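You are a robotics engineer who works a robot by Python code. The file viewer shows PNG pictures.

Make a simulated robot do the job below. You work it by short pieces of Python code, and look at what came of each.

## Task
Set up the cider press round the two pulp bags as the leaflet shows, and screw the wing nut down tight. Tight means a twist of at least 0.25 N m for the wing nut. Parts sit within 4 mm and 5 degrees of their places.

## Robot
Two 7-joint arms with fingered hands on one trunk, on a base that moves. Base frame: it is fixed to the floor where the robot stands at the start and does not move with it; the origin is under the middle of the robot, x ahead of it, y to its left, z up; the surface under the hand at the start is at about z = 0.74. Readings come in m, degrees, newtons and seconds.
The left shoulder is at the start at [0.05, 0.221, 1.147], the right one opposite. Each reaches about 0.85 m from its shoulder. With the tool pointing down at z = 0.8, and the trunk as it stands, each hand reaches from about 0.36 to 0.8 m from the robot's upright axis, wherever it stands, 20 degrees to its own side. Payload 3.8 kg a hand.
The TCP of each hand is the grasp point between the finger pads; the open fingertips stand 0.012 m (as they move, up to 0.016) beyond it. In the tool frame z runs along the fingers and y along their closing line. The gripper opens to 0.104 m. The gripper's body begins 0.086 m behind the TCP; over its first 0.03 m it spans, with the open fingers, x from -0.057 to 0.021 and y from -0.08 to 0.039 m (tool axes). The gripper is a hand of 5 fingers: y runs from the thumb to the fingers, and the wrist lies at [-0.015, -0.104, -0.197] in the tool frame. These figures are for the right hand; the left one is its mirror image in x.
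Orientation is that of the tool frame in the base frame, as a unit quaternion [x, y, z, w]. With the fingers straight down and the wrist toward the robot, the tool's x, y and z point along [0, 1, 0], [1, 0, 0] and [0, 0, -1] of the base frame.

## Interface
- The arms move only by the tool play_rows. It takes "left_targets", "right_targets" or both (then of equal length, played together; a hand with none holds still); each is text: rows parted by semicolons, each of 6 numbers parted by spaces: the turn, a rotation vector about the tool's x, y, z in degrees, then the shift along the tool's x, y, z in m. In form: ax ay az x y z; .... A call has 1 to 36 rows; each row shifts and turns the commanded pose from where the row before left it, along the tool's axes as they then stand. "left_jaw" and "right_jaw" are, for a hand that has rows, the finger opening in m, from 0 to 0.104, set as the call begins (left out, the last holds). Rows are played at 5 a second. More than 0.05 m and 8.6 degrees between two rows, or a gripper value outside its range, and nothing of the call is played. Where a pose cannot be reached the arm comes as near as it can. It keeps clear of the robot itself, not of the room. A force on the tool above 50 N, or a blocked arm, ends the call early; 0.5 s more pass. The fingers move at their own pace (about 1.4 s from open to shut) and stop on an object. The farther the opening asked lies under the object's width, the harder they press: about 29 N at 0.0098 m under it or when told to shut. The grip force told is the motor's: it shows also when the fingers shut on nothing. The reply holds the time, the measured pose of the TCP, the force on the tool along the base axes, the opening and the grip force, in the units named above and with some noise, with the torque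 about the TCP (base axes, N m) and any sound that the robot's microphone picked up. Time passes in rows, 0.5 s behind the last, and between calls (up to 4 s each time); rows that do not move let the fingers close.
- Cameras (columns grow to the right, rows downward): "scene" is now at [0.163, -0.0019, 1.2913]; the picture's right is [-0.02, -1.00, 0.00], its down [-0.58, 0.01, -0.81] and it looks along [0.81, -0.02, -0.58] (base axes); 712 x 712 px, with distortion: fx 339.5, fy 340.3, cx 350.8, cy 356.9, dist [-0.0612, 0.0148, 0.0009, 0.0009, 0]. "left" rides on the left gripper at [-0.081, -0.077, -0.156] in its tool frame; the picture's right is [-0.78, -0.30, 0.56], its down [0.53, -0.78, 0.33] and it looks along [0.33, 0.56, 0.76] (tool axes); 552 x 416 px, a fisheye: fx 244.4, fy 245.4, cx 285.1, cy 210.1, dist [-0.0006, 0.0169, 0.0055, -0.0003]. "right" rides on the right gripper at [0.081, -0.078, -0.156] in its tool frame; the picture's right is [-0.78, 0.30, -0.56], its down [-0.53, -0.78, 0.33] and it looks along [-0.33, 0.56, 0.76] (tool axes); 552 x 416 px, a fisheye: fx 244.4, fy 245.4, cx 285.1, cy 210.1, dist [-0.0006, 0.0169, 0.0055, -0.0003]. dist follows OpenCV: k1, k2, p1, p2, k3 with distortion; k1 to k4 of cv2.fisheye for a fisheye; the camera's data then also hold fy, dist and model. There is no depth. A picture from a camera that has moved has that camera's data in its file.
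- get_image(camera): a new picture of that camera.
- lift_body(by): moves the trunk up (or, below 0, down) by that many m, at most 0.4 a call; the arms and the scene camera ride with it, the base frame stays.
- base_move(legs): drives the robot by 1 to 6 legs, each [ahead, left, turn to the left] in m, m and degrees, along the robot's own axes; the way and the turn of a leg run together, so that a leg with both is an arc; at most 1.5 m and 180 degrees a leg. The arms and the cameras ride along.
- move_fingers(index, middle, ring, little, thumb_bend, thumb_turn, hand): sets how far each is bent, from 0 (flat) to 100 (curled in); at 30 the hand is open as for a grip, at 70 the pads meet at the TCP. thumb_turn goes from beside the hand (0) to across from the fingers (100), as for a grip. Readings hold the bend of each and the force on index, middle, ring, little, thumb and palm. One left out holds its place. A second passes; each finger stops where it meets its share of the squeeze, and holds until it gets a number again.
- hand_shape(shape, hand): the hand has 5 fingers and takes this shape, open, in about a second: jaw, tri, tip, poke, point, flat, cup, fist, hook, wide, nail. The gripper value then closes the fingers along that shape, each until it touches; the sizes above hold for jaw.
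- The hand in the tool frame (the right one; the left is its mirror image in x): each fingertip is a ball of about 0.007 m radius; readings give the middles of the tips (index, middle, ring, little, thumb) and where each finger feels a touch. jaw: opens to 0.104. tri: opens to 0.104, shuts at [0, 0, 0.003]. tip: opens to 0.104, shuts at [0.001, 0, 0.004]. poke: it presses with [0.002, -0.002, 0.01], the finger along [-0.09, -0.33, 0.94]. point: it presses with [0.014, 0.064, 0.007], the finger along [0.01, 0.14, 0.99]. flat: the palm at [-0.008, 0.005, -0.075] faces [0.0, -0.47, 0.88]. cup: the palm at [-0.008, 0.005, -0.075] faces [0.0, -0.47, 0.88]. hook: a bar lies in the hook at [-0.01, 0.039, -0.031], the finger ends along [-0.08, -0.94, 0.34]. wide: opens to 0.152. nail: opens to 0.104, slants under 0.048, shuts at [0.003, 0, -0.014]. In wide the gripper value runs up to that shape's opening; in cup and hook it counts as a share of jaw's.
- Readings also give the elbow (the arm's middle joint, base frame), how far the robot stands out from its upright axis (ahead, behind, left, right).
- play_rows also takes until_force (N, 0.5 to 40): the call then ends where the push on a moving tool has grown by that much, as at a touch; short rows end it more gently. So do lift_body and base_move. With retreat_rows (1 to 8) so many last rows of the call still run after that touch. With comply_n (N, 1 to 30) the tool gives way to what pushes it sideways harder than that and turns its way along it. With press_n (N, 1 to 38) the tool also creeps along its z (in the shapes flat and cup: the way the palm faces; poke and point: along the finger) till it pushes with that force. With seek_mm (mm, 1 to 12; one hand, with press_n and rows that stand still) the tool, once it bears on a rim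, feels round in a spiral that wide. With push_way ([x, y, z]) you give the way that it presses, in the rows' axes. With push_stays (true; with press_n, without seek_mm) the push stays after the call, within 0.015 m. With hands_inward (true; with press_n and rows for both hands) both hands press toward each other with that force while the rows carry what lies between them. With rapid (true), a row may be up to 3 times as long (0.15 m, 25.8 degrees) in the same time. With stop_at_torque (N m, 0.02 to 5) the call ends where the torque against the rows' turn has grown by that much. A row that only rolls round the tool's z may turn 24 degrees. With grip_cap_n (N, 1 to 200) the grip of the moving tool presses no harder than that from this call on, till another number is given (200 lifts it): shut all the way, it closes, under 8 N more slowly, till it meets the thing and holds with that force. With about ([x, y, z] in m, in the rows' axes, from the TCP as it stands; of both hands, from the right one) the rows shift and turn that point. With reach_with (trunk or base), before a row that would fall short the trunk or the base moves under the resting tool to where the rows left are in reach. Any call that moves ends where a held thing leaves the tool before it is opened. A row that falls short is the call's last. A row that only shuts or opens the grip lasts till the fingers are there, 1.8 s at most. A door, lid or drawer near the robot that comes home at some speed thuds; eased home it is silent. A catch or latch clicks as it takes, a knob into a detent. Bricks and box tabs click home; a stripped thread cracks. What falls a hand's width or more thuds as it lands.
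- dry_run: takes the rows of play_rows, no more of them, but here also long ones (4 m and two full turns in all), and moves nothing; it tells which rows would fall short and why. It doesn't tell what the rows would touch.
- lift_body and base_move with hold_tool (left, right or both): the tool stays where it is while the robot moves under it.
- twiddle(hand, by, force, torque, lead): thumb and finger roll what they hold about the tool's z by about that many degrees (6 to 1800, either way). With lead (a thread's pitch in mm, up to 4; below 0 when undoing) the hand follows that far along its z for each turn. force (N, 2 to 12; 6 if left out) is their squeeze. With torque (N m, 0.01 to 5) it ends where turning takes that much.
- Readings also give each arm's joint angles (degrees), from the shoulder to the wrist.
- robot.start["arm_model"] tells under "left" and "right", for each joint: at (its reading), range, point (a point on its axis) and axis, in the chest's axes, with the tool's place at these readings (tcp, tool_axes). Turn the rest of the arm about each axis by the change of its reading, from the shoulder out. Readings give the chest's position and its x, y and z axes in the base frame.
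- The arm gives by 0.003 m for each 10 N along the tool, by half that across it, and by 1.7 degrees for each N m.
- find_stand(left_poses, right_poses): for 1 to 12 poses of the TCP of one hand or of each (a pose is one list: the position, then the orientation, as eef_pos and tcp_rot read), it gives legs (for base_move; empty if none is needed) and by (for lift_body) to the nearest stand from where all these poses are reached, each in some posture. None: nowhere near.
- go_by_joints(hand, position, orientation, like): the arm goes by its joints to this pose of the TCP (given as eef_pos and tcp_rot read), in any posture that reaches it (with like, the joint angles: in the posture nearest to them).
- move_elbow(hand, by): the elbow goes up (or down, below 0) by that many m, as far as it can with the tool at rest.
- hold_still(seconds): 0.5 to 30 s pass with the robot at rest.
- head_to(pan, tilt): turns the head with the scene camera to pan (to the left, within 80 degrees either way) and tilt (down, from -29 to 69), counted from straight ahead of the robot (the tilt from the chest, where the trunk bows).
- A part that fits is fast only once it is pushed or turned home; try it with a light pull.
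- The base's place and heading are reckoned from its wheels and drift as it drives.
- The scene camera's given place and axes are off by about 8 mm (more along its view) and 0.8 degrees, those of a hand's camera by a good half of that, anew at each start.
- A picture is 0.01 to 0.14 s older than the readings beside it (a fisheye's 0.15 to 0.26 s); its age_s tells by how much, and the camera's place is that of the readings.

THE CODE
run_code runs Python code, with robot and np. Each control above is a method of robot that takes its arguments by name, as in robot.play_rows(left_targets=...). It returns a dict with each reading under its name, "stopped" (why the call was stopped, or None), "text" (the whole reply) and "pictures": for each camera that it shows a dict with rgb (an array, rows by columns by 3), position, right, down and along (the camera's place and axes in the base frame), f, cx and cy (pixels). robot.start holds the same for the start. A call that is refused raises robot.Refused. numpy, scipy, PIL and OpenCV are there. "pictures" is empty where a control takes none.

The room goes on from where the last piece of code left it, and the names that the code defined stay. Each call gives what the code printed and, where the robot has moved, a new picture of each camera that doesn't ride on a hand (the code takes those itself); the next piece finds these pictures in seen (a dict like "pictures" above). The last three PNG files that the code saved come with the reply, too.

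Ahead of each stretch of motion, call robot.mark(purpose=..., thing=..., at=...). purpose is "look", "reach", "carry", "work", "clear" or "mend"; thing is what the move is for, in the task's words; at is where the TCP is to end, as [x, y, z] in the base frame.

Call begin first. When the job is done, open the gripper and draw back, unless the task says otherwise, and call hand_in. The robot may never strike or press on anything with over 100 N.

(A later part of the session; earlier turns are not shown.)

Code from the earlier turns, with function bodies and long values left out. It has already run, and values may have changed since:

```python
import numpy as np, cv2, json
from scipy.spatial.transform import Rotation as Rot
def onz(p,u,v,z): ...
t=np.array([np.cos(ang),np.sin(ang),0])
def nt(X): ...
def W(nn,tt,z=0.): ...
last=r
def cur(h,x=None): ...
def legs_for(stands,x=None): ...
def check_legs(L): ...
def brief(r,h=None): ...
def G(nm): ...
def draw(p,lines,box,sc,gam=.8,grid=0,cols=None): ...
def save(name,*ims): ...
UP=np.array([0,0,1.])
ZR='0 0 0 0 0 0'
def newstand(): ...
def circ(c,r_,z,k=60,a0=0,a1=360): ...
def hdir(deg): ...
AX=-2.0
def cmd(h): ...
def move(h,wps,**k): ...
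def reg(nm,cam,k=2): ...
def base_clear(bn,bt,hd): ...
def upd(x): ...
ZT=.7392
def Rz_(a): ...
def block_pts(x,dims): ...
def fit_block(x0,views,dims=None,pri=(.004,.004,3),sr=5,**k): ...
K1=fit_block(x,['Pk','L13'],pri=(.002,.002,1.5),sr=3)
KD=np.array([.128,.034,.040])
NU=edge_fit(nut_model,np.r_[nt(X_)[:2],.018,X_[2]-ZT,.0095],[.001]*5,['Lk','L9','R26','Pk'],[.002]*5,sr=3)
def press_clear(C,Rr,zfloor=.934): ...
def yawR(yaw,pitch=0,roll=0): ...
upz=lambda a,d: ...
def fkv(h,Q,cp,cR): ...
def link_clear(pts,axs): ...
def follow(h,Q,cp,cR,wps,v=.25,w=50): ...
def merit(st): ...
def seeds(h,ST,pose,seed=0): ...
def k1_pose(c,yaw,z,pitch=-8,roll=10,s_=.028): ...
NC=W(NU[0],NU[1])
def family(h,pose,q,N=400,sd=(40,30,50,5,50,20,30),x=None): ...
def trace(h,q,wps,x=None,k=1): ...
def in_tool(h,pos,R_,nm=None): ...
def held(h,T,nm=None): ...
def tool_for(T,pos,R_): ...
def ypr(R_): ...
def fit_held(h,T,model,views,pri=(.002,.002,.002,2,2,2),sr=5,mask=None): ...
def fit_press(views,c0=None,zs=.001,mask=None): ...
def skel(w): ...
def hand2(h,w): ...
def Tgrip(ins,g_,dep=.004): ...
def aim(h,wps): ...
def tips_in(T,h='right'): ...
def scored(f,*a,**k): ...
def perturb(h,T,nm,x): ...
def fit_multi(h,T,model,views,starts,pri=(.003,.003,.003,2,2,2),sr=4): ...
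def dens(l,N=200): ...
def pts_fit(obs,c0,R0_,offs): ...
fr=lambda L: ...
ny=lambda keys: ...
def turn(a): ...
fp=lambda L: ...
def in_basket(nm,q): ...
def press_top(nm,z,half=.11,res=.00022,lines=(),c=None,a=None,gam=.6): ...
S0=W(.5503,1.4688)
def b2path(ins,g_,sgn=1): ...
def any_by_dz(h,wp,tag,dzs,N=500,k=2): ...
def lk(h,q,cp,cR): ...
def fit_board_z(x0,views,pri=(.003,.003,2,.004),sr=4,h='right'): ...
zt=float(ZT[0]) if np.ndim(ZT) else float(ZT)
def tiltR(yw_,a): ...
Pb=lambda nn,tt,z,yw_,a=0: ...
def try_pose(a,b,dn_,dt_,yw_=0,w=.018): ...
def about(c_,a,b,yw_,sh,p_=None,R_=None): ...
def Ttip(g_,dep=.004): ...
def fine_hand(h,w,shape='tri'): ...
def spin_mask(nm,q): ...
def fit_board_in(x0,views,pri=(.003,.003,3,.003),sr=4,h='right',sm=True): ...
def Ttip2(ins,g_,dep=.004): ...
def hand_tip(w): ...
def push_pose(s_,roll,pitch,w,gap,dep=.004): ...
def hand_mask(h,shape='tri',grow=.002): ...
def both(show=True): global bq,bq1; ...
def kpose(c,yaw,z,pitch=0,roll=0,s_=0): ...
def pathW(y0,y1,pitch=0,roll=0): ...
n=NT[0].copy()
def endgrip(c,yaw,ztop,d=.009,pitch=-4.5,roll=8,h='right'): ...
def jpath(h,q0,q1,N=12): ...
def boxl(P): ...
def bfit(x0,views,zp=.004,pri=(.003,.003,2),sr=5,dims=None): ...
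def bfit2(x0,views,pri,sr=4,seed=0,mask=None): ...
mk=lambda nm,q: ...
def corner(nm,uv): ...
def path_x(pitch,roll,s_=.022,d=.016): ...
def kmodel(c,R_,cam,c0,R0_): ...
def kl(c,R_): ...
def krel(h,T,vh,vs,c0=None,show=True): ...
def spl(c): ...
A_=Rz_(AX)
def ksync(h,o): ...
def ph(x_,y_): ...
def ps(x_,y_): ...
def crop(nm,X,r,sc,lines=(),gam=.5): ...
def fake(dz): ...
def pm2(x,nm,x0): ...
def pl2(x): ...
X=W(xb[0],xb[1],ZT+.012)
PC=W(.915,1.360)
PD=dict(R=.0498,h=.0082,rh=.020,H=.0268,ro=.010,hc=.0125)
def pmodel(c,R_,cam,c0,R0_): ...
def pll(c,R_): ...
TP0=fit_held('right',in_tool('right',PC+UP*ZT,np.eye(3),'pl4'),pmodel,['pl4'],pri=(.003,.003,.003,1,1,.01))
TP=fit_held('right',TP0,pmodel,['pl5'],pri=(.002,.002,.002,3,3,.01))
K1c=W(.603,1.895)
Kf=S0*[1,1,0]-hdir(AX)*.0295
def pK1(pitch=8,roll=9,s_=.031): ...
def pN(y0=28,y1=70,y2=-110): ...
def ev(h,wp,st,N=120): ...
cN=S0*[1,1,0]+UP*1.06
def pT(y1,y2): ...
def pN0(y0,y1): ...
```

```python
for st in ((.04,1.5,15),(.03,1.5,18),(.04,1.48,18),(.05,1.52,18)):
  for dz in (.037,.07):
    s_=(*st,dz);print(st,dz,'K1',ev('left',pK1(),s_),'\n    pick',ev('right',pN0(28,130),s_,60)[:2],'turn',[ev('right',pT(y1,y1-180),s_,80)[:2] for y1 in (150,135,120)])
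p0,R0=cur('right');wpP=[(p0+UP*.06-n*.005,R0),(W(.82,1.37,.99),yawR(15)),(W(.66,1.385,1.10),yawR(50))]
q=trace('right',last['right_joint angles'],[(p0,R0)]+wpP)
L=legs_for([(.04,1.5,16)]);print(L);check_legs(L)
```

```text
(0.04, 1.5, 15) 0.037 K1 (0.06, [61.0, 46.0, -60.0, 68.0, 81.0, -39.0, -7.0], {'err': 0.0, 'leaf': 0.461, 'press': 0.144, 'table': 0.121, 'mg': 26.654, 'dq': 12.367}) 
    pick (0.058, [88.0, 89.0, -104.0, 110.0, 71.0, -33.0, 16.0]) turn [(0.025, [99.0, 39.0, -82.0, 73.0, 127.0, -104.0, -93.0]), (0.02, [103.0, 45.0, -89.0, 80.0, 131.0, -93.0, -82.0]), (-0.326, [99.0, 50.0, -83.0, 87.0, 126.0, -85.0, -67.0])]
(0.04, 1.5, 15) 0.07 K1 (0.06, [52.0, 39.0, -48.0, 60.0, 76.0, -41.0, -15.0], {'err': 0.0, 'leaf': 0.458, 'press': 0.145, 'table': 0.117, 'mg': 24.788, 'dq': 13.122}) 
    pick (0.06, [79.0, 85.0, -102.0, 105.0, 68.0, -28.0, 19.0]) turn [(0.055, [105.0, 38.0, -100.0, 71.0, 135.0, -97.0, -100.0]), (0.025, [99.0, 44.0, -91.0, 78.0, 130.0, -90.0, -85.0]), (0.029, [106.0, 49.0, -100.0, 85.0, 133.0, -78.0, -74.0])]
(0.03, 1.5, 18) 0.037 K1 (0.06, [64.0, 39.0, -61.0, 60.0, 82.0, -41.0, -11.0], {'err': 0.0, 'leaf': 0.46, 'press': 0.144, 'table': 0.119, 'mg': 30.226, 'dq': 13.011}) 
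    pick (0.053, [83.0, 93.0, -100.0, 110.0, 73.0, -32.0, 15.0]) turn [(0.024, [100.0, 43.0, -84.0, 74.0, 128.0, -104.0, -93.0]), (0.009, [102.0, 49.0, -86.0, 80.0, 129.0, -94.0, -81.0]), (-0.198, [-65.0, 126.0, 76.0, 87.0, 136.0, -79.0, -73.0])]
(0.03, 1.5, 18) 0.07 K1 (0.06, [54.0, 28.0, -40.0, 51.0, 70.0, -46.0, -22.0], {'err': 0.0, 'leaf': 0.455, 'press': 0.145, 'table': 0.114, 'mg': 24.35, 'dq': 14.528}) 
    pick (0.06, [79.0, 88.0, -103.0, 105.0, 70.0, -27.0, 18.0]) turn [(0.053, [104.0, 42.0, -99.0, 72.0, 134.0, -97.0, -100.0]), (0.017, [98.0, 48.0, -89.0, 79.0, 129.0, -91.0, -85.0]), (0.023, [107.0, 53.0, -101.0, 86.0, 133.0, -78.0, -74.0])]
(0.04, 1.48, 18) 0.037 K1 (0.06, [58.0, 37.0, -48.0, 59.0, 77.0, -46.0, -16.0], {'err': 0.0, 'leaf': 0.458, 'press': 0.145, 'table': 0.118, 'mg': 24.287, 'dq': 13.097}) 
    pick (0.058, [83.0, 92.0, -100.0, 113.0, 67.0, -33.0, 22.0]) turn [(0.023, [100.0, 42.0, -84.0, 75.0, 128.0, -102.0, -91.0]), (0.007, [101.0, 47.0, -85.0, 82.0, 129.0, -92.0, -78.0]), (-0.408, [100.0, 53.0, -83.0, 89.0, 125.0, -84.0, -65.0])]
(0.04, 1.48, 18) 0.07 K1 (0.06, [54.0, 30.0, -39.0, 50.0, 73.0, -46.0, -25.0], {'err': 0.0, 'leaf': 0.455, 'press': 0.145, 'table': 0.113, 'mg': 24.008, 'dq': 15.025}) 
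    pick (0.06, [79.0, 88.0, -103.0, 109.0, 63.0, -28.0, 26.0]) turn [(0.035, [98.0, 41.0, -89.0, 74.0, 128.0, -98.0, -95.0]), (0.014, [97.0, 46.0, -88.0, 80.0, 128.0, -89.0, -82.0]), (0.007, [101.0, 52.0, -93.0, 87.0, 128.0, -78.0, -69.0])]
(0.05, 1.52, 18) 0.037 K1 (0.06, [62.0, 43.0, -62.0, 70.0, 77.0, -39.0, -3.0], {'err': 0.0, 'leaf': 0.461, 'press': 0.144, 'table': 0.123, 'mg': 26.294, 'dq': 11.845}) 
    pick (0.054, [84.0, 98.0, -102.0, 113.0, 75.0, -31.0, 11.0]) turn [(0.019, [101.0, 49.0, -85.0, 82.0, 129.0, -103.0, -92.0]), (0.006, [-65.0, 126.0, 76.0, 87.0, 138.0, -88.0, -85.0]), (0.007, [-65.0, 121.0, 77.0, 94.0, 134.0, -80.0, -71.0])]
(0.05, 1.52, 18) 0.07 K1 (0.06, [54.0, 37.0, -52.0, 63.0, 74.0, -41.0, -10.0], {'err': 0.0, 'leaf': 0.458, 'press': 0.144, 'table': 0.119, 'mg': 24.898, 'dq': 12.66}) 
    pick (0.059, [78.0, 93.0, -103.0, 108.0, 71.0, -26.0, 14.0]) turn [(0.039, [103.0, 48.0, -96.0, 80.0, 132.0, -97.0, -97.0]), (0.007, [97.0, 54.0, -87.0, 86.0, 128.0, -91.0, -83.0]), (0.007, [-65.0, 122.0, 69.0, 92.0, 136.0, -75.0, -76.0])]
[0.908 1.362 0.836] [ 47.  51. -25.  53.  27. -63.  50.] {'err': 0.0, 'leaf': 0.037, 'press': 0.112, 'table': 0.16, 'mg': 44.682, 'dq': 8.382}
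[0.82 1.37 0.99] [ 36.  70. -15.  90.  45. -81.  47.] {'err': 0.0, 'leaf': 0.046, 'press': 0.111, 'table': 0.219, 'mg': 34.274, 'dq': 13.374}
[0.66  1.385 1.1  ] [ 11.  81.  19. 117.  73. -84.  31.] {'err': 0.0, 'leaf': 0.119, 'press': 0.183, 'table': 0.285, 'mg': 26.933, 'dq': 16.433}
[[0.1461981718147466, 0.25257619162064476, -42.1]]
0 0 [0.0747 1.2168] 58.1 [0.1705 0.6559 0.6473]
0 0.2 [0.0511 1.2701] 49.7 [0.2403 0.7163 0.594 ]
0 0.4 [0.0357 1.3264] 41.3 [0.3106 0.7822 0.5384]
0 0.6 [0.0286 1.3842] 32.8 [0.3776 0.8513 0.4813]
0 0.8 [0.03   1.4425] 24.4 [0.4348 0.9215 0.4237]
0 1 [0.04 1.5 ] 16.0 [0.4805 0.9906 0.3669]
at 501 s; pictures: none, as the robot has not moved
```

```python
for pose in [wpP[0],(W(.86,1.366,.92),yawR(8)),wpP[1],(W(.74,1.378,1.045),yawR(32)),wpP[2]]:
    Q,cp,cR,el=family('right',pose,[40,65,-20,85,40,-75,45],N=300);_,_,pts,axs=fkv('right',Q,cp,cR);a_,b_,c_=link_clear(pts,axs)
    out=[]
    for q3 in (-40,-25,-10,5,20,35):
        ok=np.where((abs(Q[:,2]-q3)<4)&(Q[:,5]<0)&(Q[:,0]>0))[0]
        if len(ok): i=ok[Q[ok,0].argmax()];out.append((q3,int(Q[i,0]),int(Q[i,1]),round(float(el[i,2]),2),round(float(a_[i]),3)))
    print(nt(pose[0]).round(2),out)
```

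```text
[0.91 1.36 0.84] [(-40, 53, 56, 1.08, 0.044), (-25, 47, 52, 1.06, 0.039), (-10, 44, 46, 1.04, 0.041), (5, 43, 35, 1.02, 0.058), (20, 46, 26, 1.01, 0.08), (35, 50, 19, 1.01, 0.101)]
[0.86 1.37 0.92] [(-40, 50, 71, 1.12, 0.088), (-25, 42, 66, 1.1, 0.077), (-10, 35, 59, 1.06, 0.062), (5, 34, 40, 1.01, 0.059), (20, 39, 26, 0.99, 0.087), (35, 47, 12, 0.99, 0.123)]
[0.82 1.37 0.99] [(-40, 55, 79, 1.15, 0.13), (-25, 43, 75, 1.13, 0.116), (-10, 35, 68, 1.1, 0.097), (5, 33, 46, 1.02, 0.076), (20, 39, 28, 0.99, 0.092), (35, 51, 7, 1.0, 0.158)]
[0.74 1.38 1.04] [(-40, 58, 89, 1.19, 0.168), (-25, 44, 89, 1.19, 0.167), (-10, 28, 88, 1.18, 0.163), (5, 25, 60, 1.06, 0.089), (20, 38, 26, 0.98, 0.099), (35, 53, 1, 1.01, 0.196)]
[0.66 1.38 1.1 ] [(-40, 67, 93, 1.2, 0.186), (-25, 52, 95, 1.21, 0.196), (-10, 31, 104, 1.26, 0.241), (20, 36, 43, 1.02, 0.081)]
at 501 s; pictures: none, as the robot has not moved
```

```python
robot.mark(purpose='carry',thing='plate',at=list(wpP[-1][0]))
x=move('right',aim('right',wpP),v=[.1,.17,.17],acc=3)
reg('pl6','right');TP1=fit_held('right',TP,pmodel,['pl6'],pri=(.002,.002,.002,3,3,.01));print(TP[0],TP1[0],x['right_fingertips'])
save('a.png',draw(G('pl6'),pll(*held('right',TP1)),(100,130,400,400),3,.6))
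```

```text
t 504.7 stopped None base [0.0747 1.2168] 58.1 chest [0.8972, 0.8195, 1.1926]
right nt [0.6611 1.3858 1.1005] F [0.0, -0.3, -6.2] M [0.02, -0.06, 0.0] w 0.0282 g 21.6 [10.7, 10.6, 0.1, 0.1, 20.2, 0.0] q [13.9, 80.1, 16.2, 116.9, 71.6, -85.1, 30.9]
  * right_touch [[0.0084, 0.0161, 0.0044], [-0.0081, 0.0186, 0.0037], None, None, [-0.0005, -0.0186, 0.0027]]
  * right joints allow a turn about the tool's z of [160.0, -110.0]
   off target mm [0.6 1.2 0.4] deg 0.27
edge_fit ['pl6'] [ 0.0004 -0.0002 -0.0015  0.8928  0.9929  0.0005] score 50.7 of 136
 held at [0.6622 1.3842 1.0766] (94.1, array([ 0.021, -0.026]))
[-0.0017 -0.0007  0.0225] [-0.0016 -0.0005  0.0239] [[0.0086, 0.0206, 0.0034], [-0.0081, 0.0224, 0.0042], [-0.0249, -0.0047, -0.0646], [-0.0365, -0.0053, -0.0701], [-0.0003, -0.0235, 0.0029]]
at 505 s; pictures: scene, a.png
```

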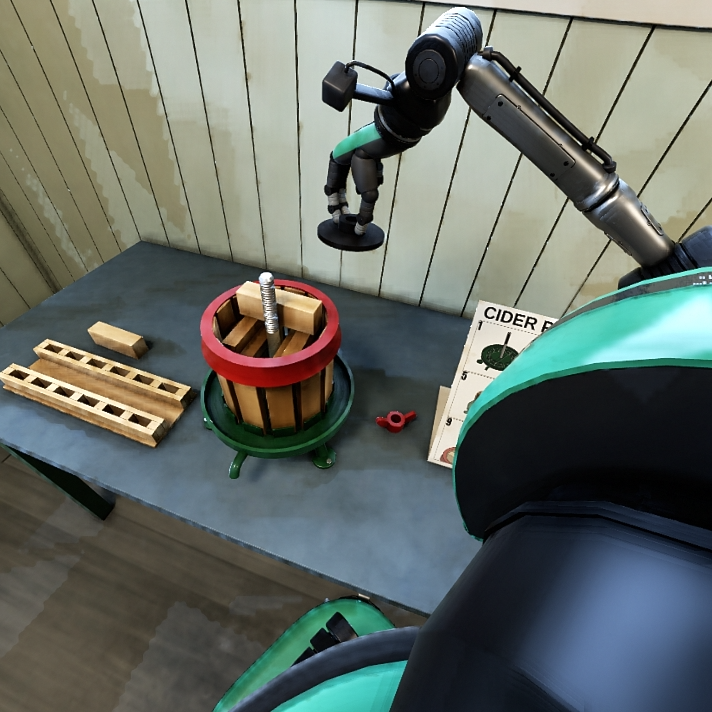

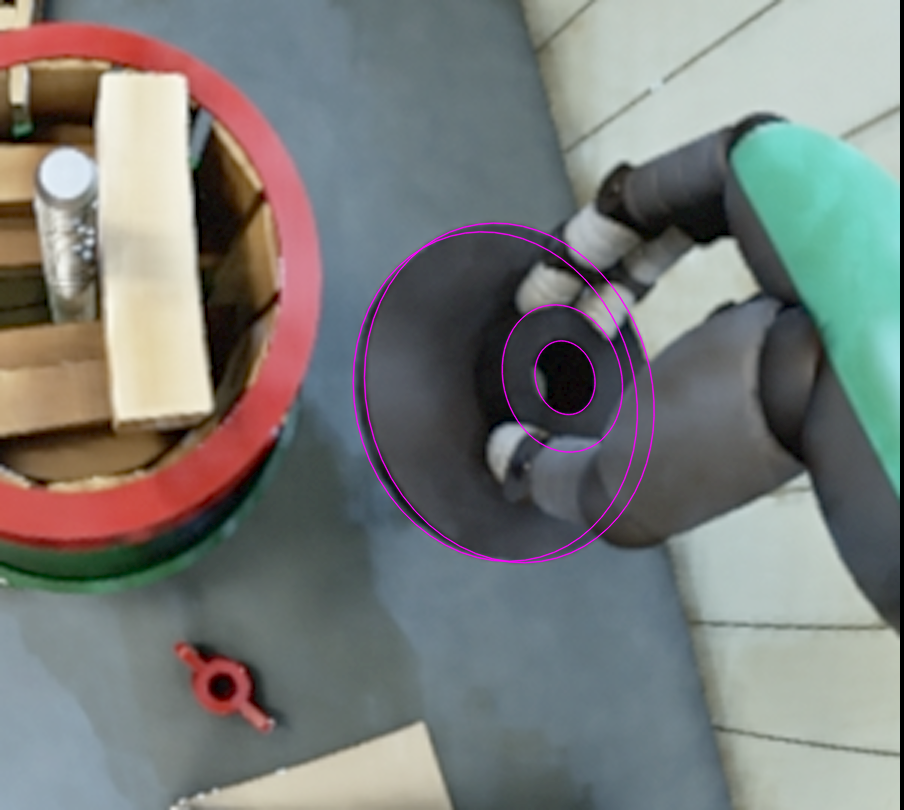

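```python
bx=(205,195,335,325)
save('a.png',*[draw(G(v_),[],bx,5,.5,10) for v_ in ('pl4','pl5','pl6')])
for v_ in ('pl4','pl5','pl6'):
    g=cv2.GaussianBlur(G(v_)['rgb'].astype(np.float32).mean(2),(0,0),.7);sub=g[235:277,270:306];lo=np.percentile(sub,5);hi=np.median(g[248:262,271:275]);m=(sub<(lo+hi)/2).astype(np.uint8)
    nl,lab,st_,ce=cv2.connectedComponentsWithStats(m);k=lab[255-235,290-270];print(v_,st_[k],ce[k]+[270,235],lo,hi)
```

```text
pl4 [   0    0   36   42 1018] [290.9371 257.6925] 1.1221304 15.111856
pl5 [   0    0   36   41 1013] [290.2705 257.1747] 1.2216529 18.369026
pl6 [  8   8  20  25 376] [288.4202 254.8723] 1.357876 18.14787
at 505 s; pictures: a.png
```

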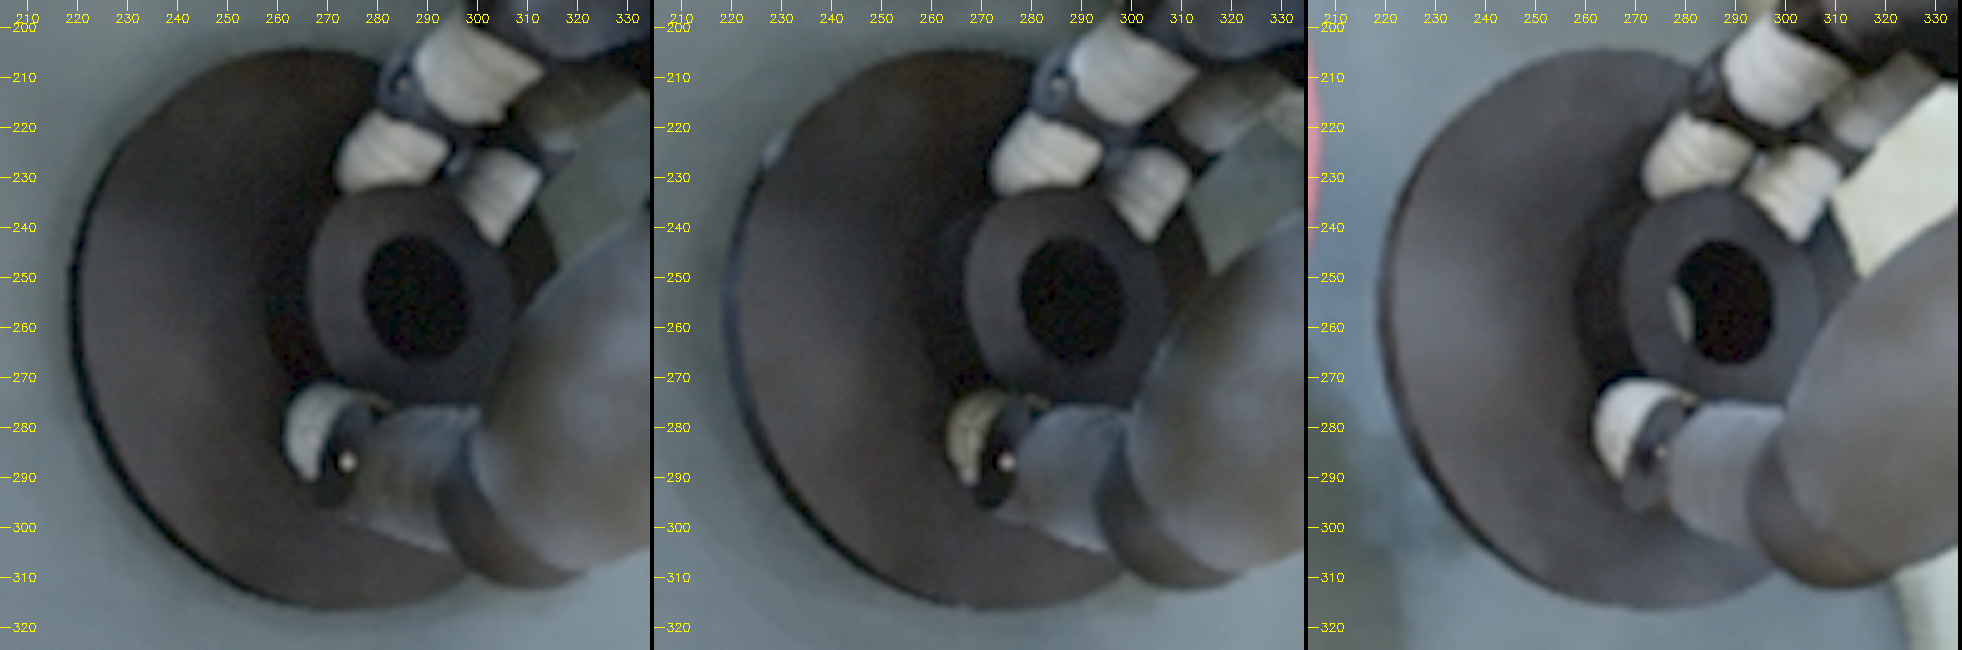

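```python
robot.mark(purpose='reach',thing='block',at=list(K1c+UP*.767+t*.03))
L=legs_for([(.04,1.5,15)]);x=upd(robot.base_move(legs=L));brief(x)
x=upd(robot.head_to(pan=-6,tilt=42));newstand()
reg('c0','scene');reg('pl7','right');reg('c0l','left')
save('a.png',*[draw(G(v_),[],bx,4,.5,10) for v_ in ('pl5','pl7')],G('c0l')['rgb'])
```

```text
t 507.5 stopped None base [0.039  1.5018] 14.8 chest [1.0724, 1.0494, 1.1927]
left nt [0.3656 1.9485 1.0103] F [0.9, -0.1, 0.0] M [0.01, -0.01, 0.03] w 0.0582 g 0.0 [0.0, 0.1, 0.1, 0.1, 0.0, 0.0] q [-4.6, 47.8, 30.9, 129.6, 64.5, -79.1, -1.8]
right nt [0.5863 1.2268 1.1002] F [0.2, 0.3, -5.0] M [0.02, -0.02, 0.01] w 0.0281 g 22.3 [10.7, 10.3, 0.1, 0.1, 19.9, 0.0] q [13.9, 80.0, 16.2, 116.7, 71.6, -85.0, 30.8]
  * right_touch [[0.0083, 0.0174, 0.0038], [-0.0077, 0.0186, 0.0037], None, None, [-0.0001, -0.0187, 0.0029]]
at 509 s; pictures: scene, a.png
```

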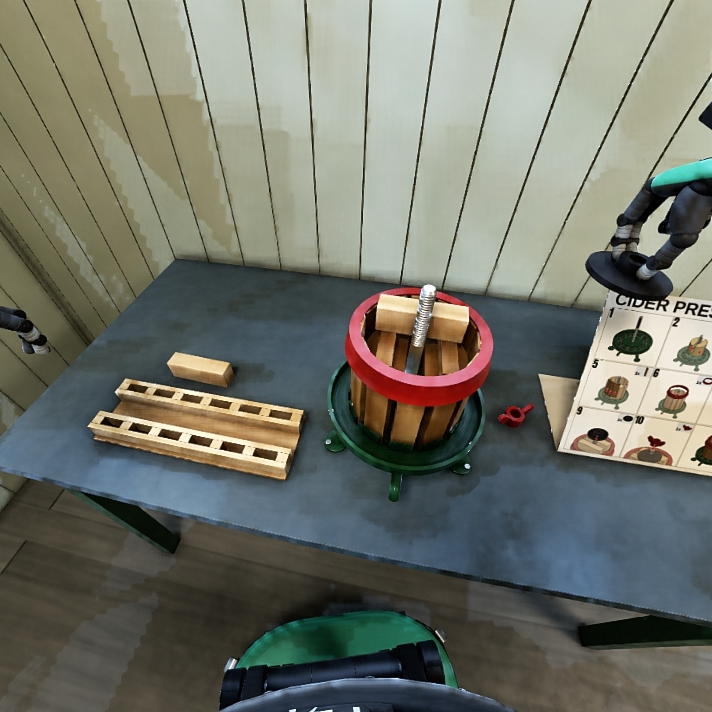

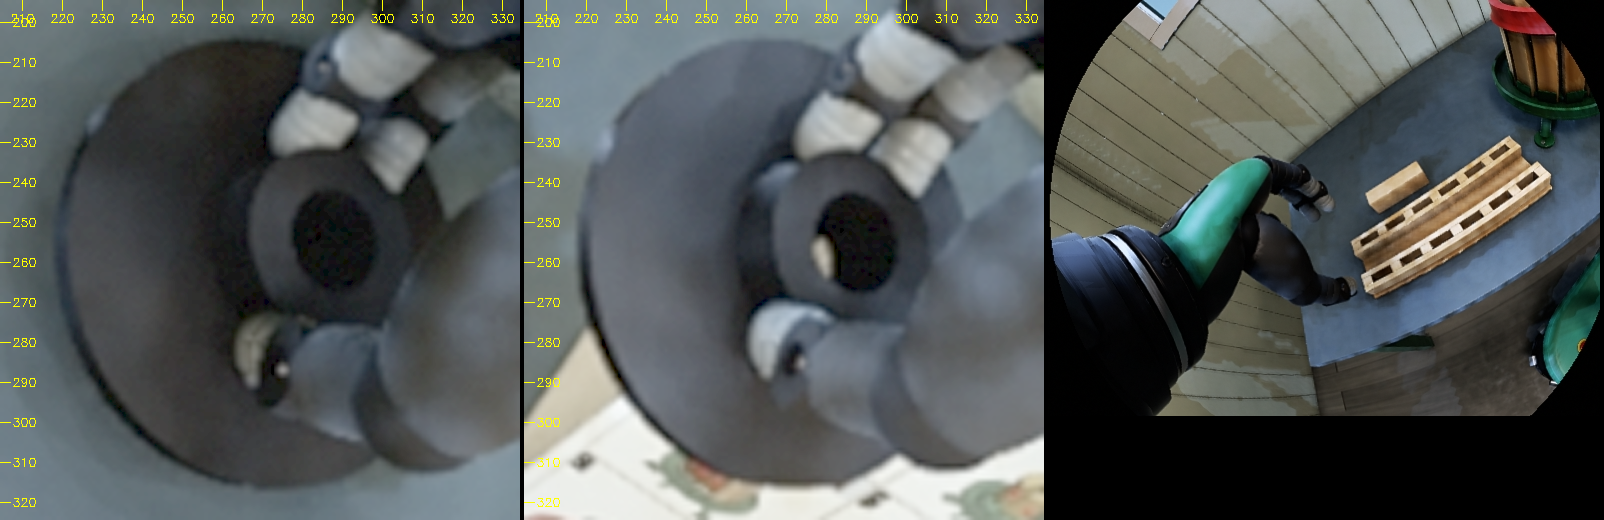

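```python
hcC=fit_press(['c0'],zs=.002);hcC=fit_press(['c0'],c0=hcC,zs=.001)
K1a=fit_block([.603,1.895,-4.9],['c0'],KD,pri=(.008,.008,3),sr=6);K1b=fit_block(K1a,['c0l'],KD,pri=(.008,.008,3),sr=6)
g=G('c0');print('rack back top',nt(onz(g,125,378,zt+.04)),nt(onz(g,303,410,zt+.04)))
cb=hcC+A_@np.array([.030,.001,-.0235])
save('a.png',draw(g,boxl(block_pts(K1a,KD)),(100,330,320,450),4,.7,20),draw(g,spl(hcC)+kl(cb,A_),(335,270,505,420),5,.7))
```

```text
edge_fit ['c0'] [-0.0055  0.0016  0.0005] score 84.3 of 227
 hoop [0.5448 1.4704 0.9835]
edge_fit ['c0'] [-0.0004 -0.0002  0.    ] score 86.4 of 228
 hoop [0.5444 1.4702 0.9835]
edge_fit ['c0'] [ 0.598   1.8955 -4.5505] score 25.1 of 76
edge_fit ['c0l'] [ 0.5973  1.8952 -4.6177] score 24.2 of 70
rack back top [0.536  2.0272 0.7792] [0.5189 1.6515 0.7792]
at 509 s; pictures: a.png
```

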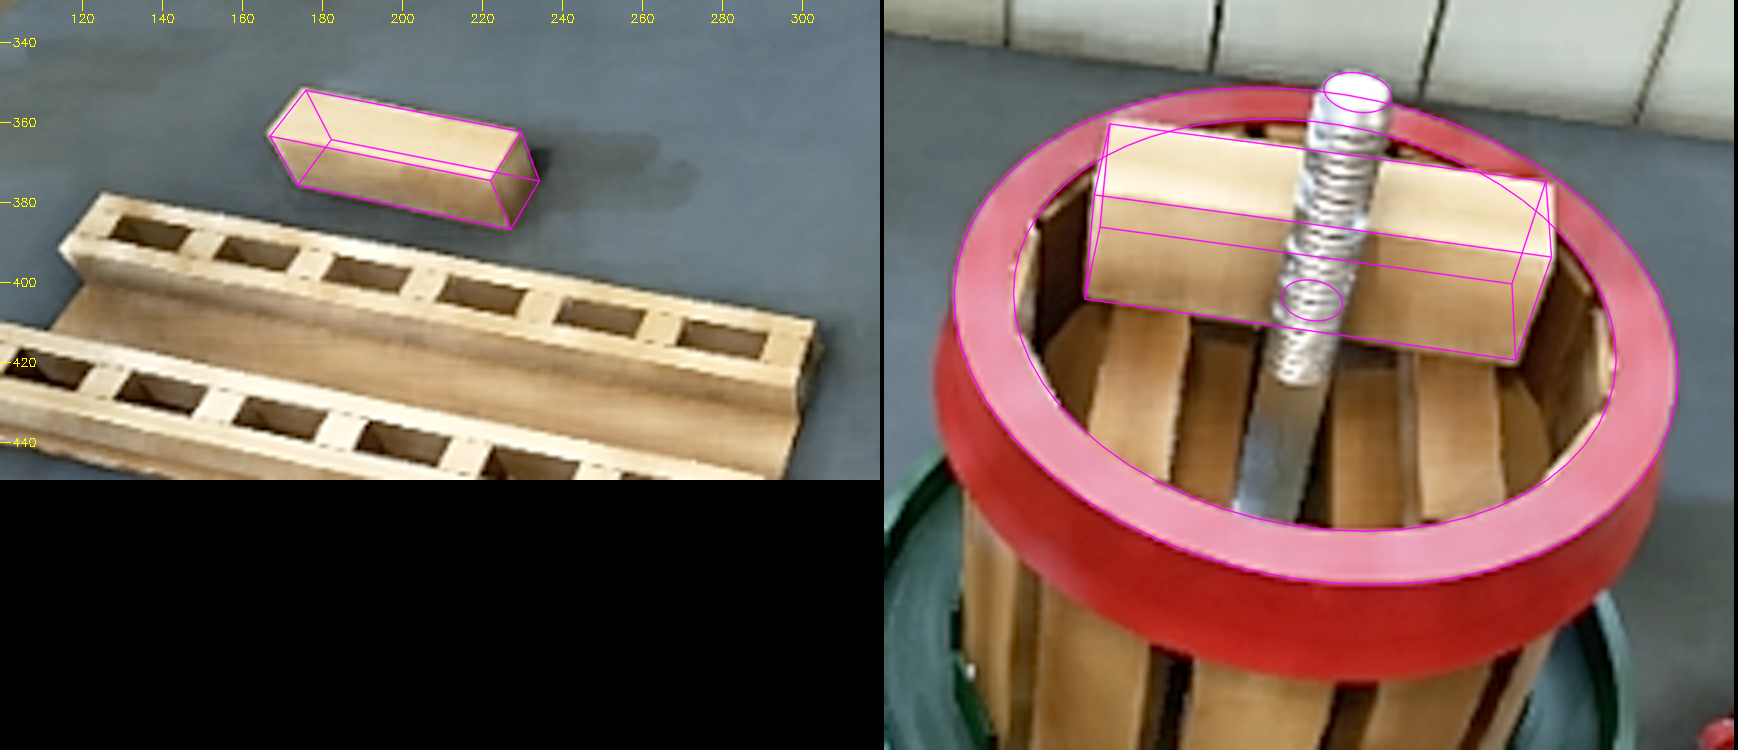

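```python
def k1clear(pitch,roll,s_,d,w,dn_=0):
    p_,R_=k1_pose(-hdir(AX)*(.0295+dn_),AX,.9995-d,pitch,roll,s_);C,Rr,nmz=hand2('left',w);H=(C@R_.T+p_)@A_
    a_,b_,_=press_clear(H,Rr);c_=np.linalg.norm(np.maximum(0,abs(H-[.030,0,.9795])-[.017,.064,.02]),axis=1)-Rr
    return [(nmz[v.argmin()],round(float(v.min())*1e3,1)) for v in (a_,b_,c_)]
for pitch in (0,5,10):
  for roll,s_ in ((10,.028),(14,.028),(10,.031)):
    for d in (.010,.014):
        print(pitch,roll,s_,d,k1clear(pitch,roll,s_,d,.03),'open',k1clear(pitch,roll,s_,d,.041,.002))
```

```text
0 10 0.028 0.01 [('th0', 15.3), ('idx0', 2.7), ('mid1', 0.4)] open [('th0', 9.8), ('idx0', 2.4), ('mid1', -1.8)]
0 10 0.028 0.014 [('th0', 13.0), ('idx0', 2.7), ('mid1', -2.8)] open [('th0', 7.6), ('idx0', 2.4), ('mid1', -3.8)]
0 14 0.028 0.01 [('th0', 15.2), ('idx0', 3.2), ('mid1', -0.2)] open [('th0', 9.8), ('idx0', 2.5), ('mid1', -2.2)]
0 14 0.028 0.014 [('th0', 12.9), ('idx0', 3.2), ('mid1', -3.4)] open [('th0', 7.5), ('idx0', 2.5), ('mid1', -4.6)]
0 10 0.031 0.01 [('th0', 14.1), ('idx0', 5.7), ('mid1', 0.4)] open [('th0', 8.6), ('idx0', 5.4), ('mid1', -1.8)]
0 10 0.031 0.014 [('th0', 11.8), ('idx0', 5.7), ('mid1', -2.8)] open [('th0', 6.4), ('idx0', 5.4), ('mid1', -3.8)]
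5 10 0.028 0.01 [('th0', 13.9), ('idx0', 3.2), ('mid1', 3.0)] open [('th0', 8.5), ('idx0', 2.9), ('mid1', 1.4)]
5 10 0.028 0.014 [('th0', 11.3), ('idx0', 3.2), ('mid1', 0.9)] open [('th0', 6.0), ('idx0', 2.9), ('mid1', -0.8)]
5 14 0.028 0.01 [('th1', 13.7), ('idx0', 3.7), ('mid1', 2.6)] open [('th0', 8.5), ('idx0', 3.1), ('mid1', 0.8)]
5 14 0.028 0.014 [('th1', 11.2), ('idx0', 3.7), ('mid1', 0.2)] open [('th0', 6.0), ('idx0', 3.1), ('mid1', -1.0)]
5 10 0.031 0.01 [('th0', 12.8), ('idx0', 6.2), ('mid1', 3.0)] open [('th0', 7.4), ('idx0', 5.9), ('mid1', 1.4)]
5 10 0.031 0.014 [('th0', 10.3), ('idx0', 6.2), ('mid1', 0.9)] open [('th0', 5.0), ('idx0', 5.9), ('mid1', -0.8)]
10 10 0.028 0.01 [('th1', 11.9), ('idx0', 3.7), ('mid1', 6.1)] open [('th0', 6.7), ('idx0', 3.4), ('mid1', 4.1)]
10 10 0.028 0.014 [('th1', 9.4), ('idx0', 3.7), ('mid1', 3.9)] open [('th1', 4.0), ('idx0', 3.4), ('mid1', 2.3)]
10 14 0.028 0.01 [('th1', 11.7), ('idx0', 4.3), ('mid1', 5.5)] open [('th0', 6.7), ('idx0', 3.6), ('mid1', 3.8)]
10 14 0.028 0.014 [('th1', 9.2), ('idx0', 4.3), ('mid1', 3.6)] open [('th1', 3.8), ('idx0', 3.6), ('mid1', 1.8)]
10 10 0.031 0.01 [('th1', 10.9), ('idx0', 6.7), ('mid1', 6.1)] open [('th0', 5.8), ('idx0', 6.3), ('mid1', 4.1)]
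10 10 0.031 0.014 [('th1', 8.5), ('idx0', 6.7), ('mid1', 3.9)] open [('th1', 3.1), ('idx0', 6.3), ('mid1', 2.3)]
at 509 s; pictures: none, as the robot has not moved
```

```python
K1c=W(.5976,1.8954);a=k1_pose(K1c,-4.6,zt+.04-.012,13,3,.031);Kf=hcC*[1,1,0]-hdir(AX)*.0295;b=k1_pose(Kf,AX,.9875,8,11,.031)
p0,R0=cur('left');wp=[(W(.54,1.93,.90),a[1]),upz(a,.05)]
q=trace('left',last['left_joint angles'],[(p0,R0)]+wp+[a,upz(a,.1),(W(.53,1.74,1.03),a[1]),upz((b[0]-n*.012,b[1]),.05),b])
x=move('left',aim('left',wp),jaw=.06,v=[.22,.14],still=1)
reg('k1a','left');xh=bfit([.5976,1.8954,-4.6,0],['k1a'],pri=(.005,.005,2),zp=.003,sr=6);xh2=bfit(xh,['k1a','c0l'],pri=(.003,.003,2),zp=.004,sr=4)
p_,R_=cur('left');T_=np.array(last['left_fingertips'])@R_.T+p_
save('a.png',draw(G('k1a'),boxl(block_pts(xh,KD)+UP*xh[3])+[[q_] for q_ in T_],(150,130,450,400),3,.7))
```

```text
[0.54 1.93 0.9 ] [ 27.  41. -11.  95.  53. -58.  -7.] {'err': 0.0, 'leaf': 0.774, 'press': 0.353, 'table': 0.144, 'mg': 19.424, 'dq': 10.212}
[0.6   1.926 0.817] [ 36.  30. -19.  72.  51. -47. -17.] {'err': 0.0, 'leaf': 0.744, 'press': 0.324, 'table': 0.134, 'mg': 53.012, 'dq': 8.749}
[0.6   1.926 0.767] [ 35.  27. -20.  64.  54. -41. -24.] {'err': 0.0, 'leaf': 0.74, 'press': 0.325, 'table': 0.094, 'mg': 50.213, 'dq': 8.04}
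[0.6   1.926 0.867] [ 38.  32. -18.  78.  50. -53. -13.] {'err': 0.0, 'leaf': 0.744, 'press': 0.324, 'table': 0.134, 'mg': 53.111, 'dq': 8.04}
[0.53 1.74 1.03] [ 42.  28. -24. 119.  34. -85.  22.] {'err': 0.0, 'leaf': 0.637, 'press': 0.262, 'table': 0.139, 'mg': 25.37, 'dq': 9.8}
[0.504 1.502 1.038] [ 50.   1. -48. 113.  15. -99.  47.] {'err': 0.0, 'leaf': 0.484, 'press': 0.195, 'table': 0.141, 'mg': 16.381, 'dq': 6.17}
[0.516 1.502 0.988] [ 46.   3. -50. 111.  13. -91.  47.] {'err': 0.0, 'leaf': 0.459, 'press': 0.149, 'table': 0.131, 'mg': 20.302, 'dq': 3.989}
t 512.1 stopped None base [0.0389 1.5016] 14.8 chest [1.0711, 1.0504, 1.1917]
left nt [0.5997 1.9254 0.817 ] F [0.5, 0.0, -0.2] M [-0.04, 0.02, -0.02] w 0.0582 g 0.1 [0.0, 0.0, 0.1, 0.0, 0.1, 0.0] q [35.1, 29.3, -17.5, 72.6, 50.4, -48.0, -17.8]
  * right_touch [[0.0065, 0.0168, 0.0041], [-0.0084, 0.0189, 0.0039], None, None, [-0.0014, -0.019, 0.0029]]
  * left joints allow a turn about the tool's z of [50.0, -130.0]
   off target mm [-0.5 -1.6 -0.6] deg 0.1
edge_fit ['k1a'] [ 0.5942  1.896  -4.9592  0.0033] score 50.8 of 164
edge_fit ['k1a', 'c0l'] [ 0.5929  1.8959 -5.1529  0.0059] score 77.5 of 239
at 512 s; pictures: scene, a.png
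```

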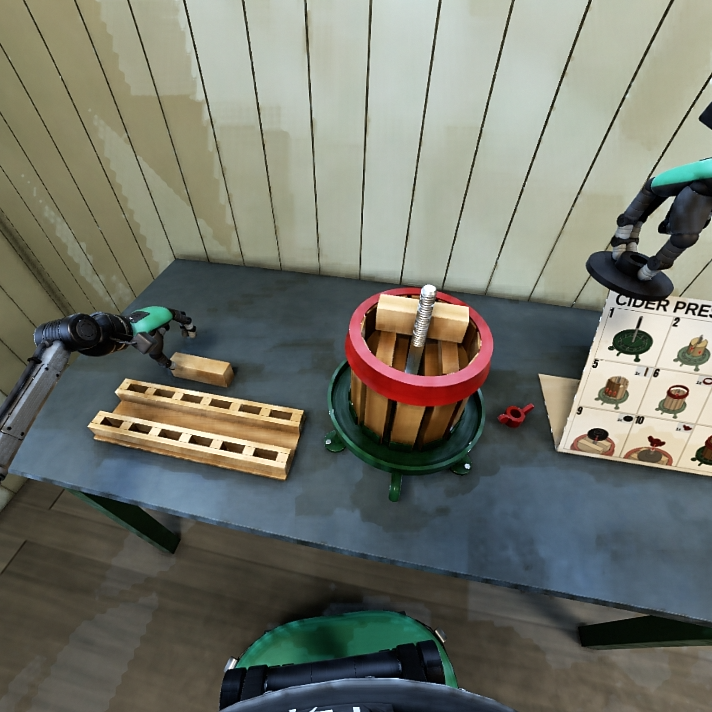

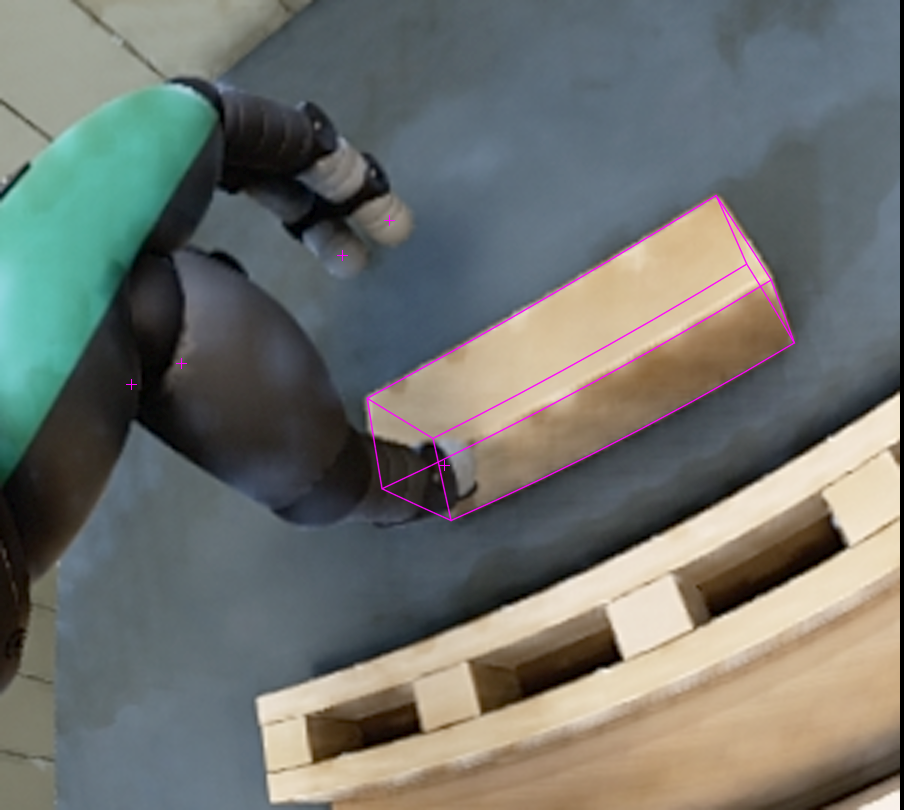

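```python
K1c=W(.595,1.896);a=k1_pose(K1c,-5,zt+.042-.012,13,3,.031)
x=move('left',aim('left',[upz(a,.025),a]),v=.06,until_force=4)
if not x['stopped']:
    x=upd(robot.play_rows(left_targets=ZR+';'+ZR,left_jaw=0.,grip_cap_n=20))
    if x['left_finger forces'][4]<12: x=upd(robot.play_rows(left_targets=ZR,left_jaw=0.,grip_cap_n=20))
    brief(x,'left');reg('k1b','left')
    TK0=fit_held('left',in_tool('left',K1c+UP*(zt+.002),Rz_(-5)),kmodel,['k1b'],pri=(.003,.003,.002,5,5,3),sr=8)
    robot.mark(purpose='carry',thing='block',at=list(b[0]))
    p0,R0=cmd('left');x=move('left',[(p0+UP*.045,R0)],v=.08,still=1)
    reg('k1c','left');TK=fit_held('left',TK0,kmodel,['k1c'],pri=(.002,.002,.002,6,6,3),sr=9);TK=fit_held('left',TK,kmodel,['k1c']);reg('pl8','right')
    save('a.png',draw(G('k1b'),kl(*held('left',TK0,'k1b')),(200,150,420,330),3,.7),draw(G('k1c'),kl(*held('left',TK)),(200,150,420,330),3,.7),draw(G('pl8'),[],bx,4,.5,10))
```

```text
t 514.5 stopped None base [0.0389 1.5016] 14.8 chest [1.0711, 1.0504, 1.1917]
left nt [0.5971 1.9298 0.7689] F [0.7, -0.7, 0.1] M [0.0, -0.04, 0.02] w 0.0582 g 0.1 [0.1, 0.0, 0.0, 0.1, 0.0, 0.0] q [34.5, 27.2, -18.0, 64.9, 54.3, -42.4, -25.7]
  * right_touch [[0.0076, 0.0165, 0.0038], [-0.0081, 0.0175, 0.0043], None, None, [-0.0005, -0.0193, 0.003]]
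  * left joints allow a turn about the tool's z of [40.0, -120.0]
   off target mm [-1.2  1.3 -0.6] deg 0.31
t 516.6 stopped None base [0.0389 1.5015] 14.8 chest [1.0709, 1.0504, 1.1917]
left nt [0.5958 1.9313 0.7702] F [-0.7, -0.7, 0.8] M [-0.03, 0.02, 0.04] w 0.0284 g 19.4 [8.8, 8.9, 0.0, 0.0, 17.7, 0.1] q [34.5, 27.3, -17.9, 64.9, 54.3, -42.5, -25.6]
  * left_mean force [0.04, -0.32, 0.49]
  * left_touch [[-0.0083, 0.0174, 0.0032], [0.0091, 0.0167, 0.0028], None, None, [0.0011, -0.0184, 0.0042]]
  * right_mean force [0.03, -0.12, -5.72]
  * right_touch [[0.0064, 0.0163, 0.0038], [-0.0091, 0.0179, 0.0034], None, None, [-0.0009, -0.0202, 0.0026]]
  * left joints allow a turn about the tool's z of [40.0, -120.0]
edge_fit ['k1b'] [-0.0017 -0.0005  0.0004 -0.8171  0.284  -0.0285] score 48.7 of 148
 held at [0.5932 1.8951 0.7421] (-5.0, array([0.005, 0.014]))
t 518.0 stopped None base [0.0389 1.5016] 14.8 chest [1.0712, 1.0504, 1.1917]
left nt [0.5983 1.9275 0.8169] F [-0.3, -0.1, -0.5] M [0.01, -0.02, 0.01] w 0.0279 g 19.7 [8.6, 9.0, 0.0, 0.1, 17.7, 0.1] q [34.8, 29.7, -17.3, 72.7, 51.3, -48.1, -18.8]
  * left_touch [[-0.0091, 0.0171, 0.0035], [0.0092, 0.0158, 0.0026], None, None, [0.0, -0.0185, 0.0036]]
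  * right_touch [[0.0083, 0.0159, 0.0035], [-0.0093, 0.0179, 0.0032], None, None, [-0.0013, -0.0204, 0.0027]]
  * left joints allow a turn about the tool's z of [50.0, -130.0]
   off target mm [-0.2 -1.4  2.1] deg 0.22
edge_fit ['k1c'] [-0.0005  0.0003  0.0003  2.8815 -0.835  -0.4697] score 48.2 of 149
 held at [0.5954 1.8931 0.7871] (-5.5, array([-0.011, -0.04 ]))
edge_fit ['k1c'] [-0.0002  0.0004  0.0004  0.5273 -0.1116  0.3494] score 48.8 of 149
 held at [0.5954 1.8937 0.7872] (-5.1, array([-0.013, -0.049]))
at 518 s; pictures: scene, a.png
```

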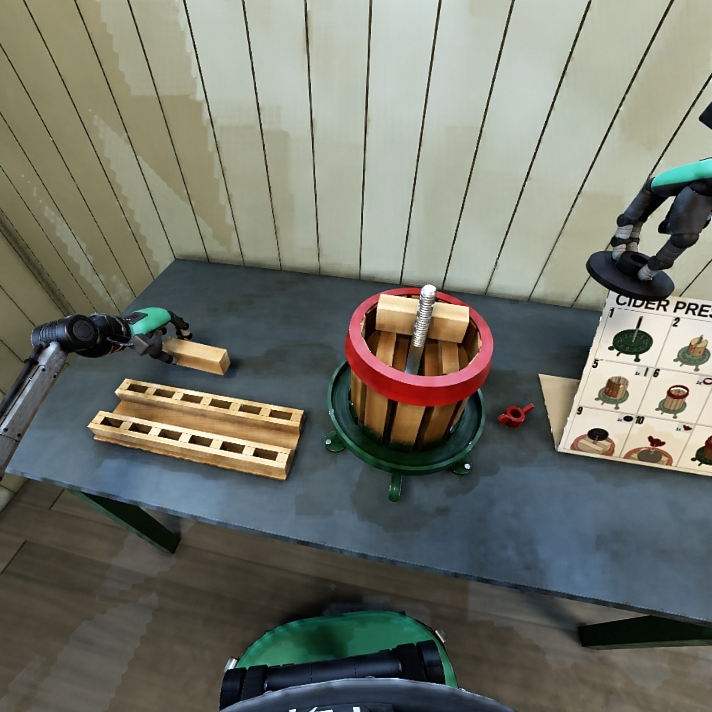

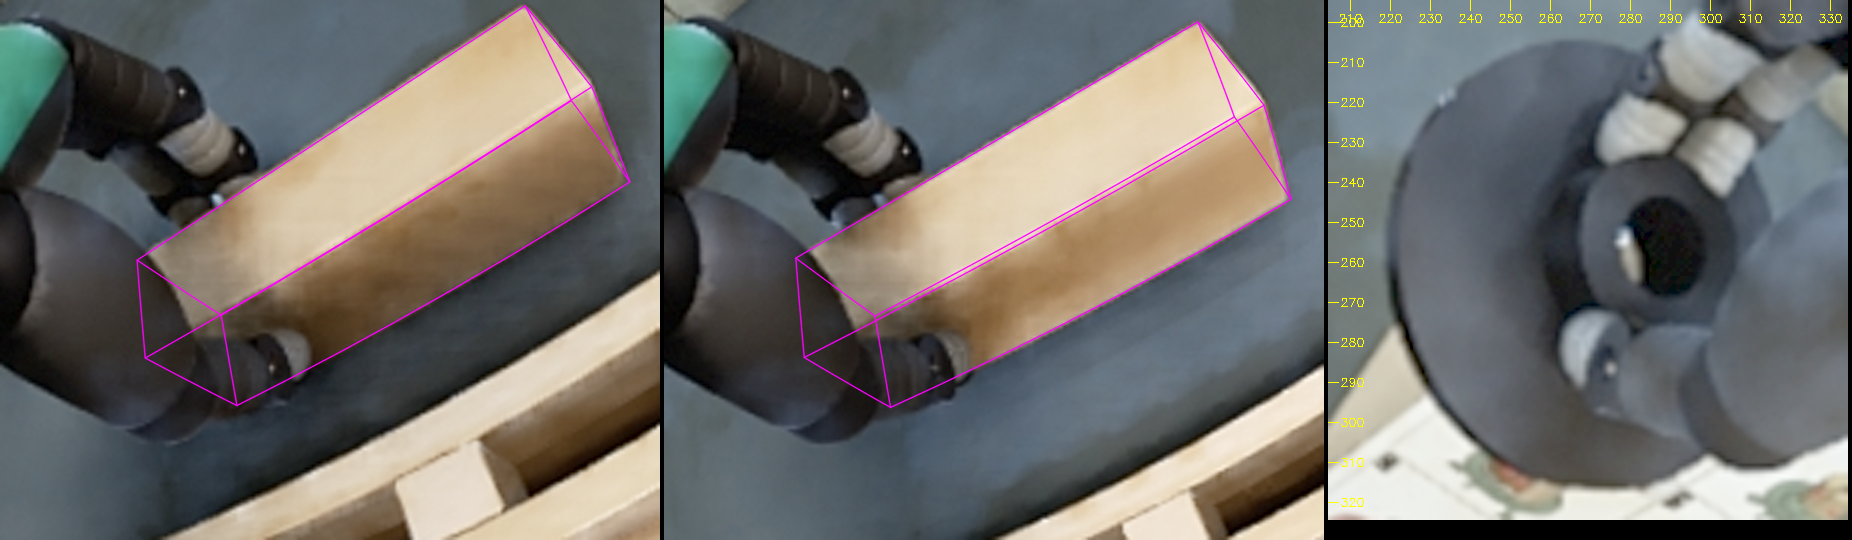

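```python
b=tool_for(TK,Kf-n*.010+UP*1.008,A_@Rot.from_euler('x',-3,degrees=True).as_matrix());print(nt(b[0]))
p0,R0=cur('left');wp=[(W(.58,1.88,.93),R0),(W(.515,1.72,1.052),b[1]),(b[0]+t*.05+UP*.01,b[1]),b]
q=trace('left',last['left_joint angles'],[(p0,R0)]+wp)
x=move('left',aim('left',wp),v=[.2,.22,.18,.1],still=1)
reg('k1d','left');reg('k1s1','scene');TK1=fit_held('left',TK,kmodel,['k1d'],pri=(.002,.002,.002,6,6,4),sr=9)
o=krel('left',TK1,'k1d','k1s1',hcC)
save('a.png',draw(G('k1d'),kl(*held('left',o[0][0]))+spl(o[0][1]),(180,80,470,370),3,.7),draw(G('k1s1'),kl(*held('left',o[1][0]))+spl(o[1][1]),(325,250,505,420),5,.7))
```

```text
[0.5067 1.5082 1.0341]
[0.58 1.88 0.93] [ 36.  33. -16.  94.  45. -64.  -1.] {'err': 0.0, 'leaf': 0.721, 'press': 0.305, 'table': 0.134, 'mg': 49.824, 'dq': 8.437}
[0.515 1.72  1.052] [ 42.  26. -23. 122.  35. -90.  28.] {'err': 0.0, 'leaf': 0.643, 'press': 0.275, 'table': 0.138, 'mg': 22.21, 'dq': 7.373}
[0.507 1.558 1.044] [ 48.   9. -44. 120.  16. -97.  44.] {'err': 0.0, 'leaf': 0.521, 'press': 0.208, 'table': 0.14, 'mg': 18.359, 'dq': 5.591}
[0.507 1.508 1.034] [ 49.   3. -50. 116.  11. -96.  48.] {'err': 0.0, 'leaf': 0.483, 'press': 0.19, 'table': 0.144, 'mg': 18.396, 'dq': 3.19}
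t 521.8 stopped None base [0.0389 1.5016] 14.8 chest [1.0712, 1.0502, 1.1913]
left nt [0.509  1.5111 1.0315] F [0.7, -0.2, -1.7] M [-0.02, -0.05, 0.02] w 0.0276 g 20.3 [8.9, 8.7, 0.0, 0.0, 17.6, 0.0] q [58.3, 10.3, -57.4, 116.0, 19.7, -93.2, 57.9]
  * left_touch [[-0.0088, 0.0173, 0.0027], [0.0082, 0.016, 0.0028], None, None, [-0.001, -0.0181, 0.0039]]
  * right_touch [[0.0081, 0.0157, 0.0044], [-0.0087, 0.0177, 0.0038], None, None, [-0.0012, -0.0197, 0.0031]]
  * left joints allow a turn about the tool's z of [220.0, -30.0]
   off target mm [ 2.4  1.2 -0.8] deg 0.06
edge_fit ['k1d'] [-0.0003 -0.0003  0.0001  0.7848 -0.015   1.3346] score 44.3 of 146
 held at [0.5078 1.4743 1.0051] (-1.4, array([-0.  ,  0.04]))
edge_fit ['k1d'] [-0.0003 -0.0001  0.0004  0.2292 -0.035   0.1274] score 44.8 of 148
 held at [0.5076 1.4743 1.0053] (-1.2, array([-0.001,  0.037]))
edge_fit ['k1d'] [ 0.0021 -0.0013 -0.0003] score 107.4 of 294
 hoop [0.5465 1.4689 0.9831]
   k1d block-hoop (press axes) mm [-39.1   3.7  22.2] (-1.2, array([-0.001,  0.037]))
edge_fit ['k1s1'] [-0.0013 -0.0011 -0.0003 -0.7911 -0.0434 -0.5312] score 34.8 of 107
 held at [0.5062 1.4729 1.0052] (-1.9, array([-0.001,  0.054]))
edge_fit ['k1s1'] [ 0.0005 -0.0003 -0.0005] score 74.1 of 196
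 hoop [0.5449 1.4699 0.9829]
   k1s1 block-hoop (press axes) mm [-38.8   1.2  22.3] (-1.9, array([-0.001,  0.054]))
at 522 s; pictures: scene, a.png
```

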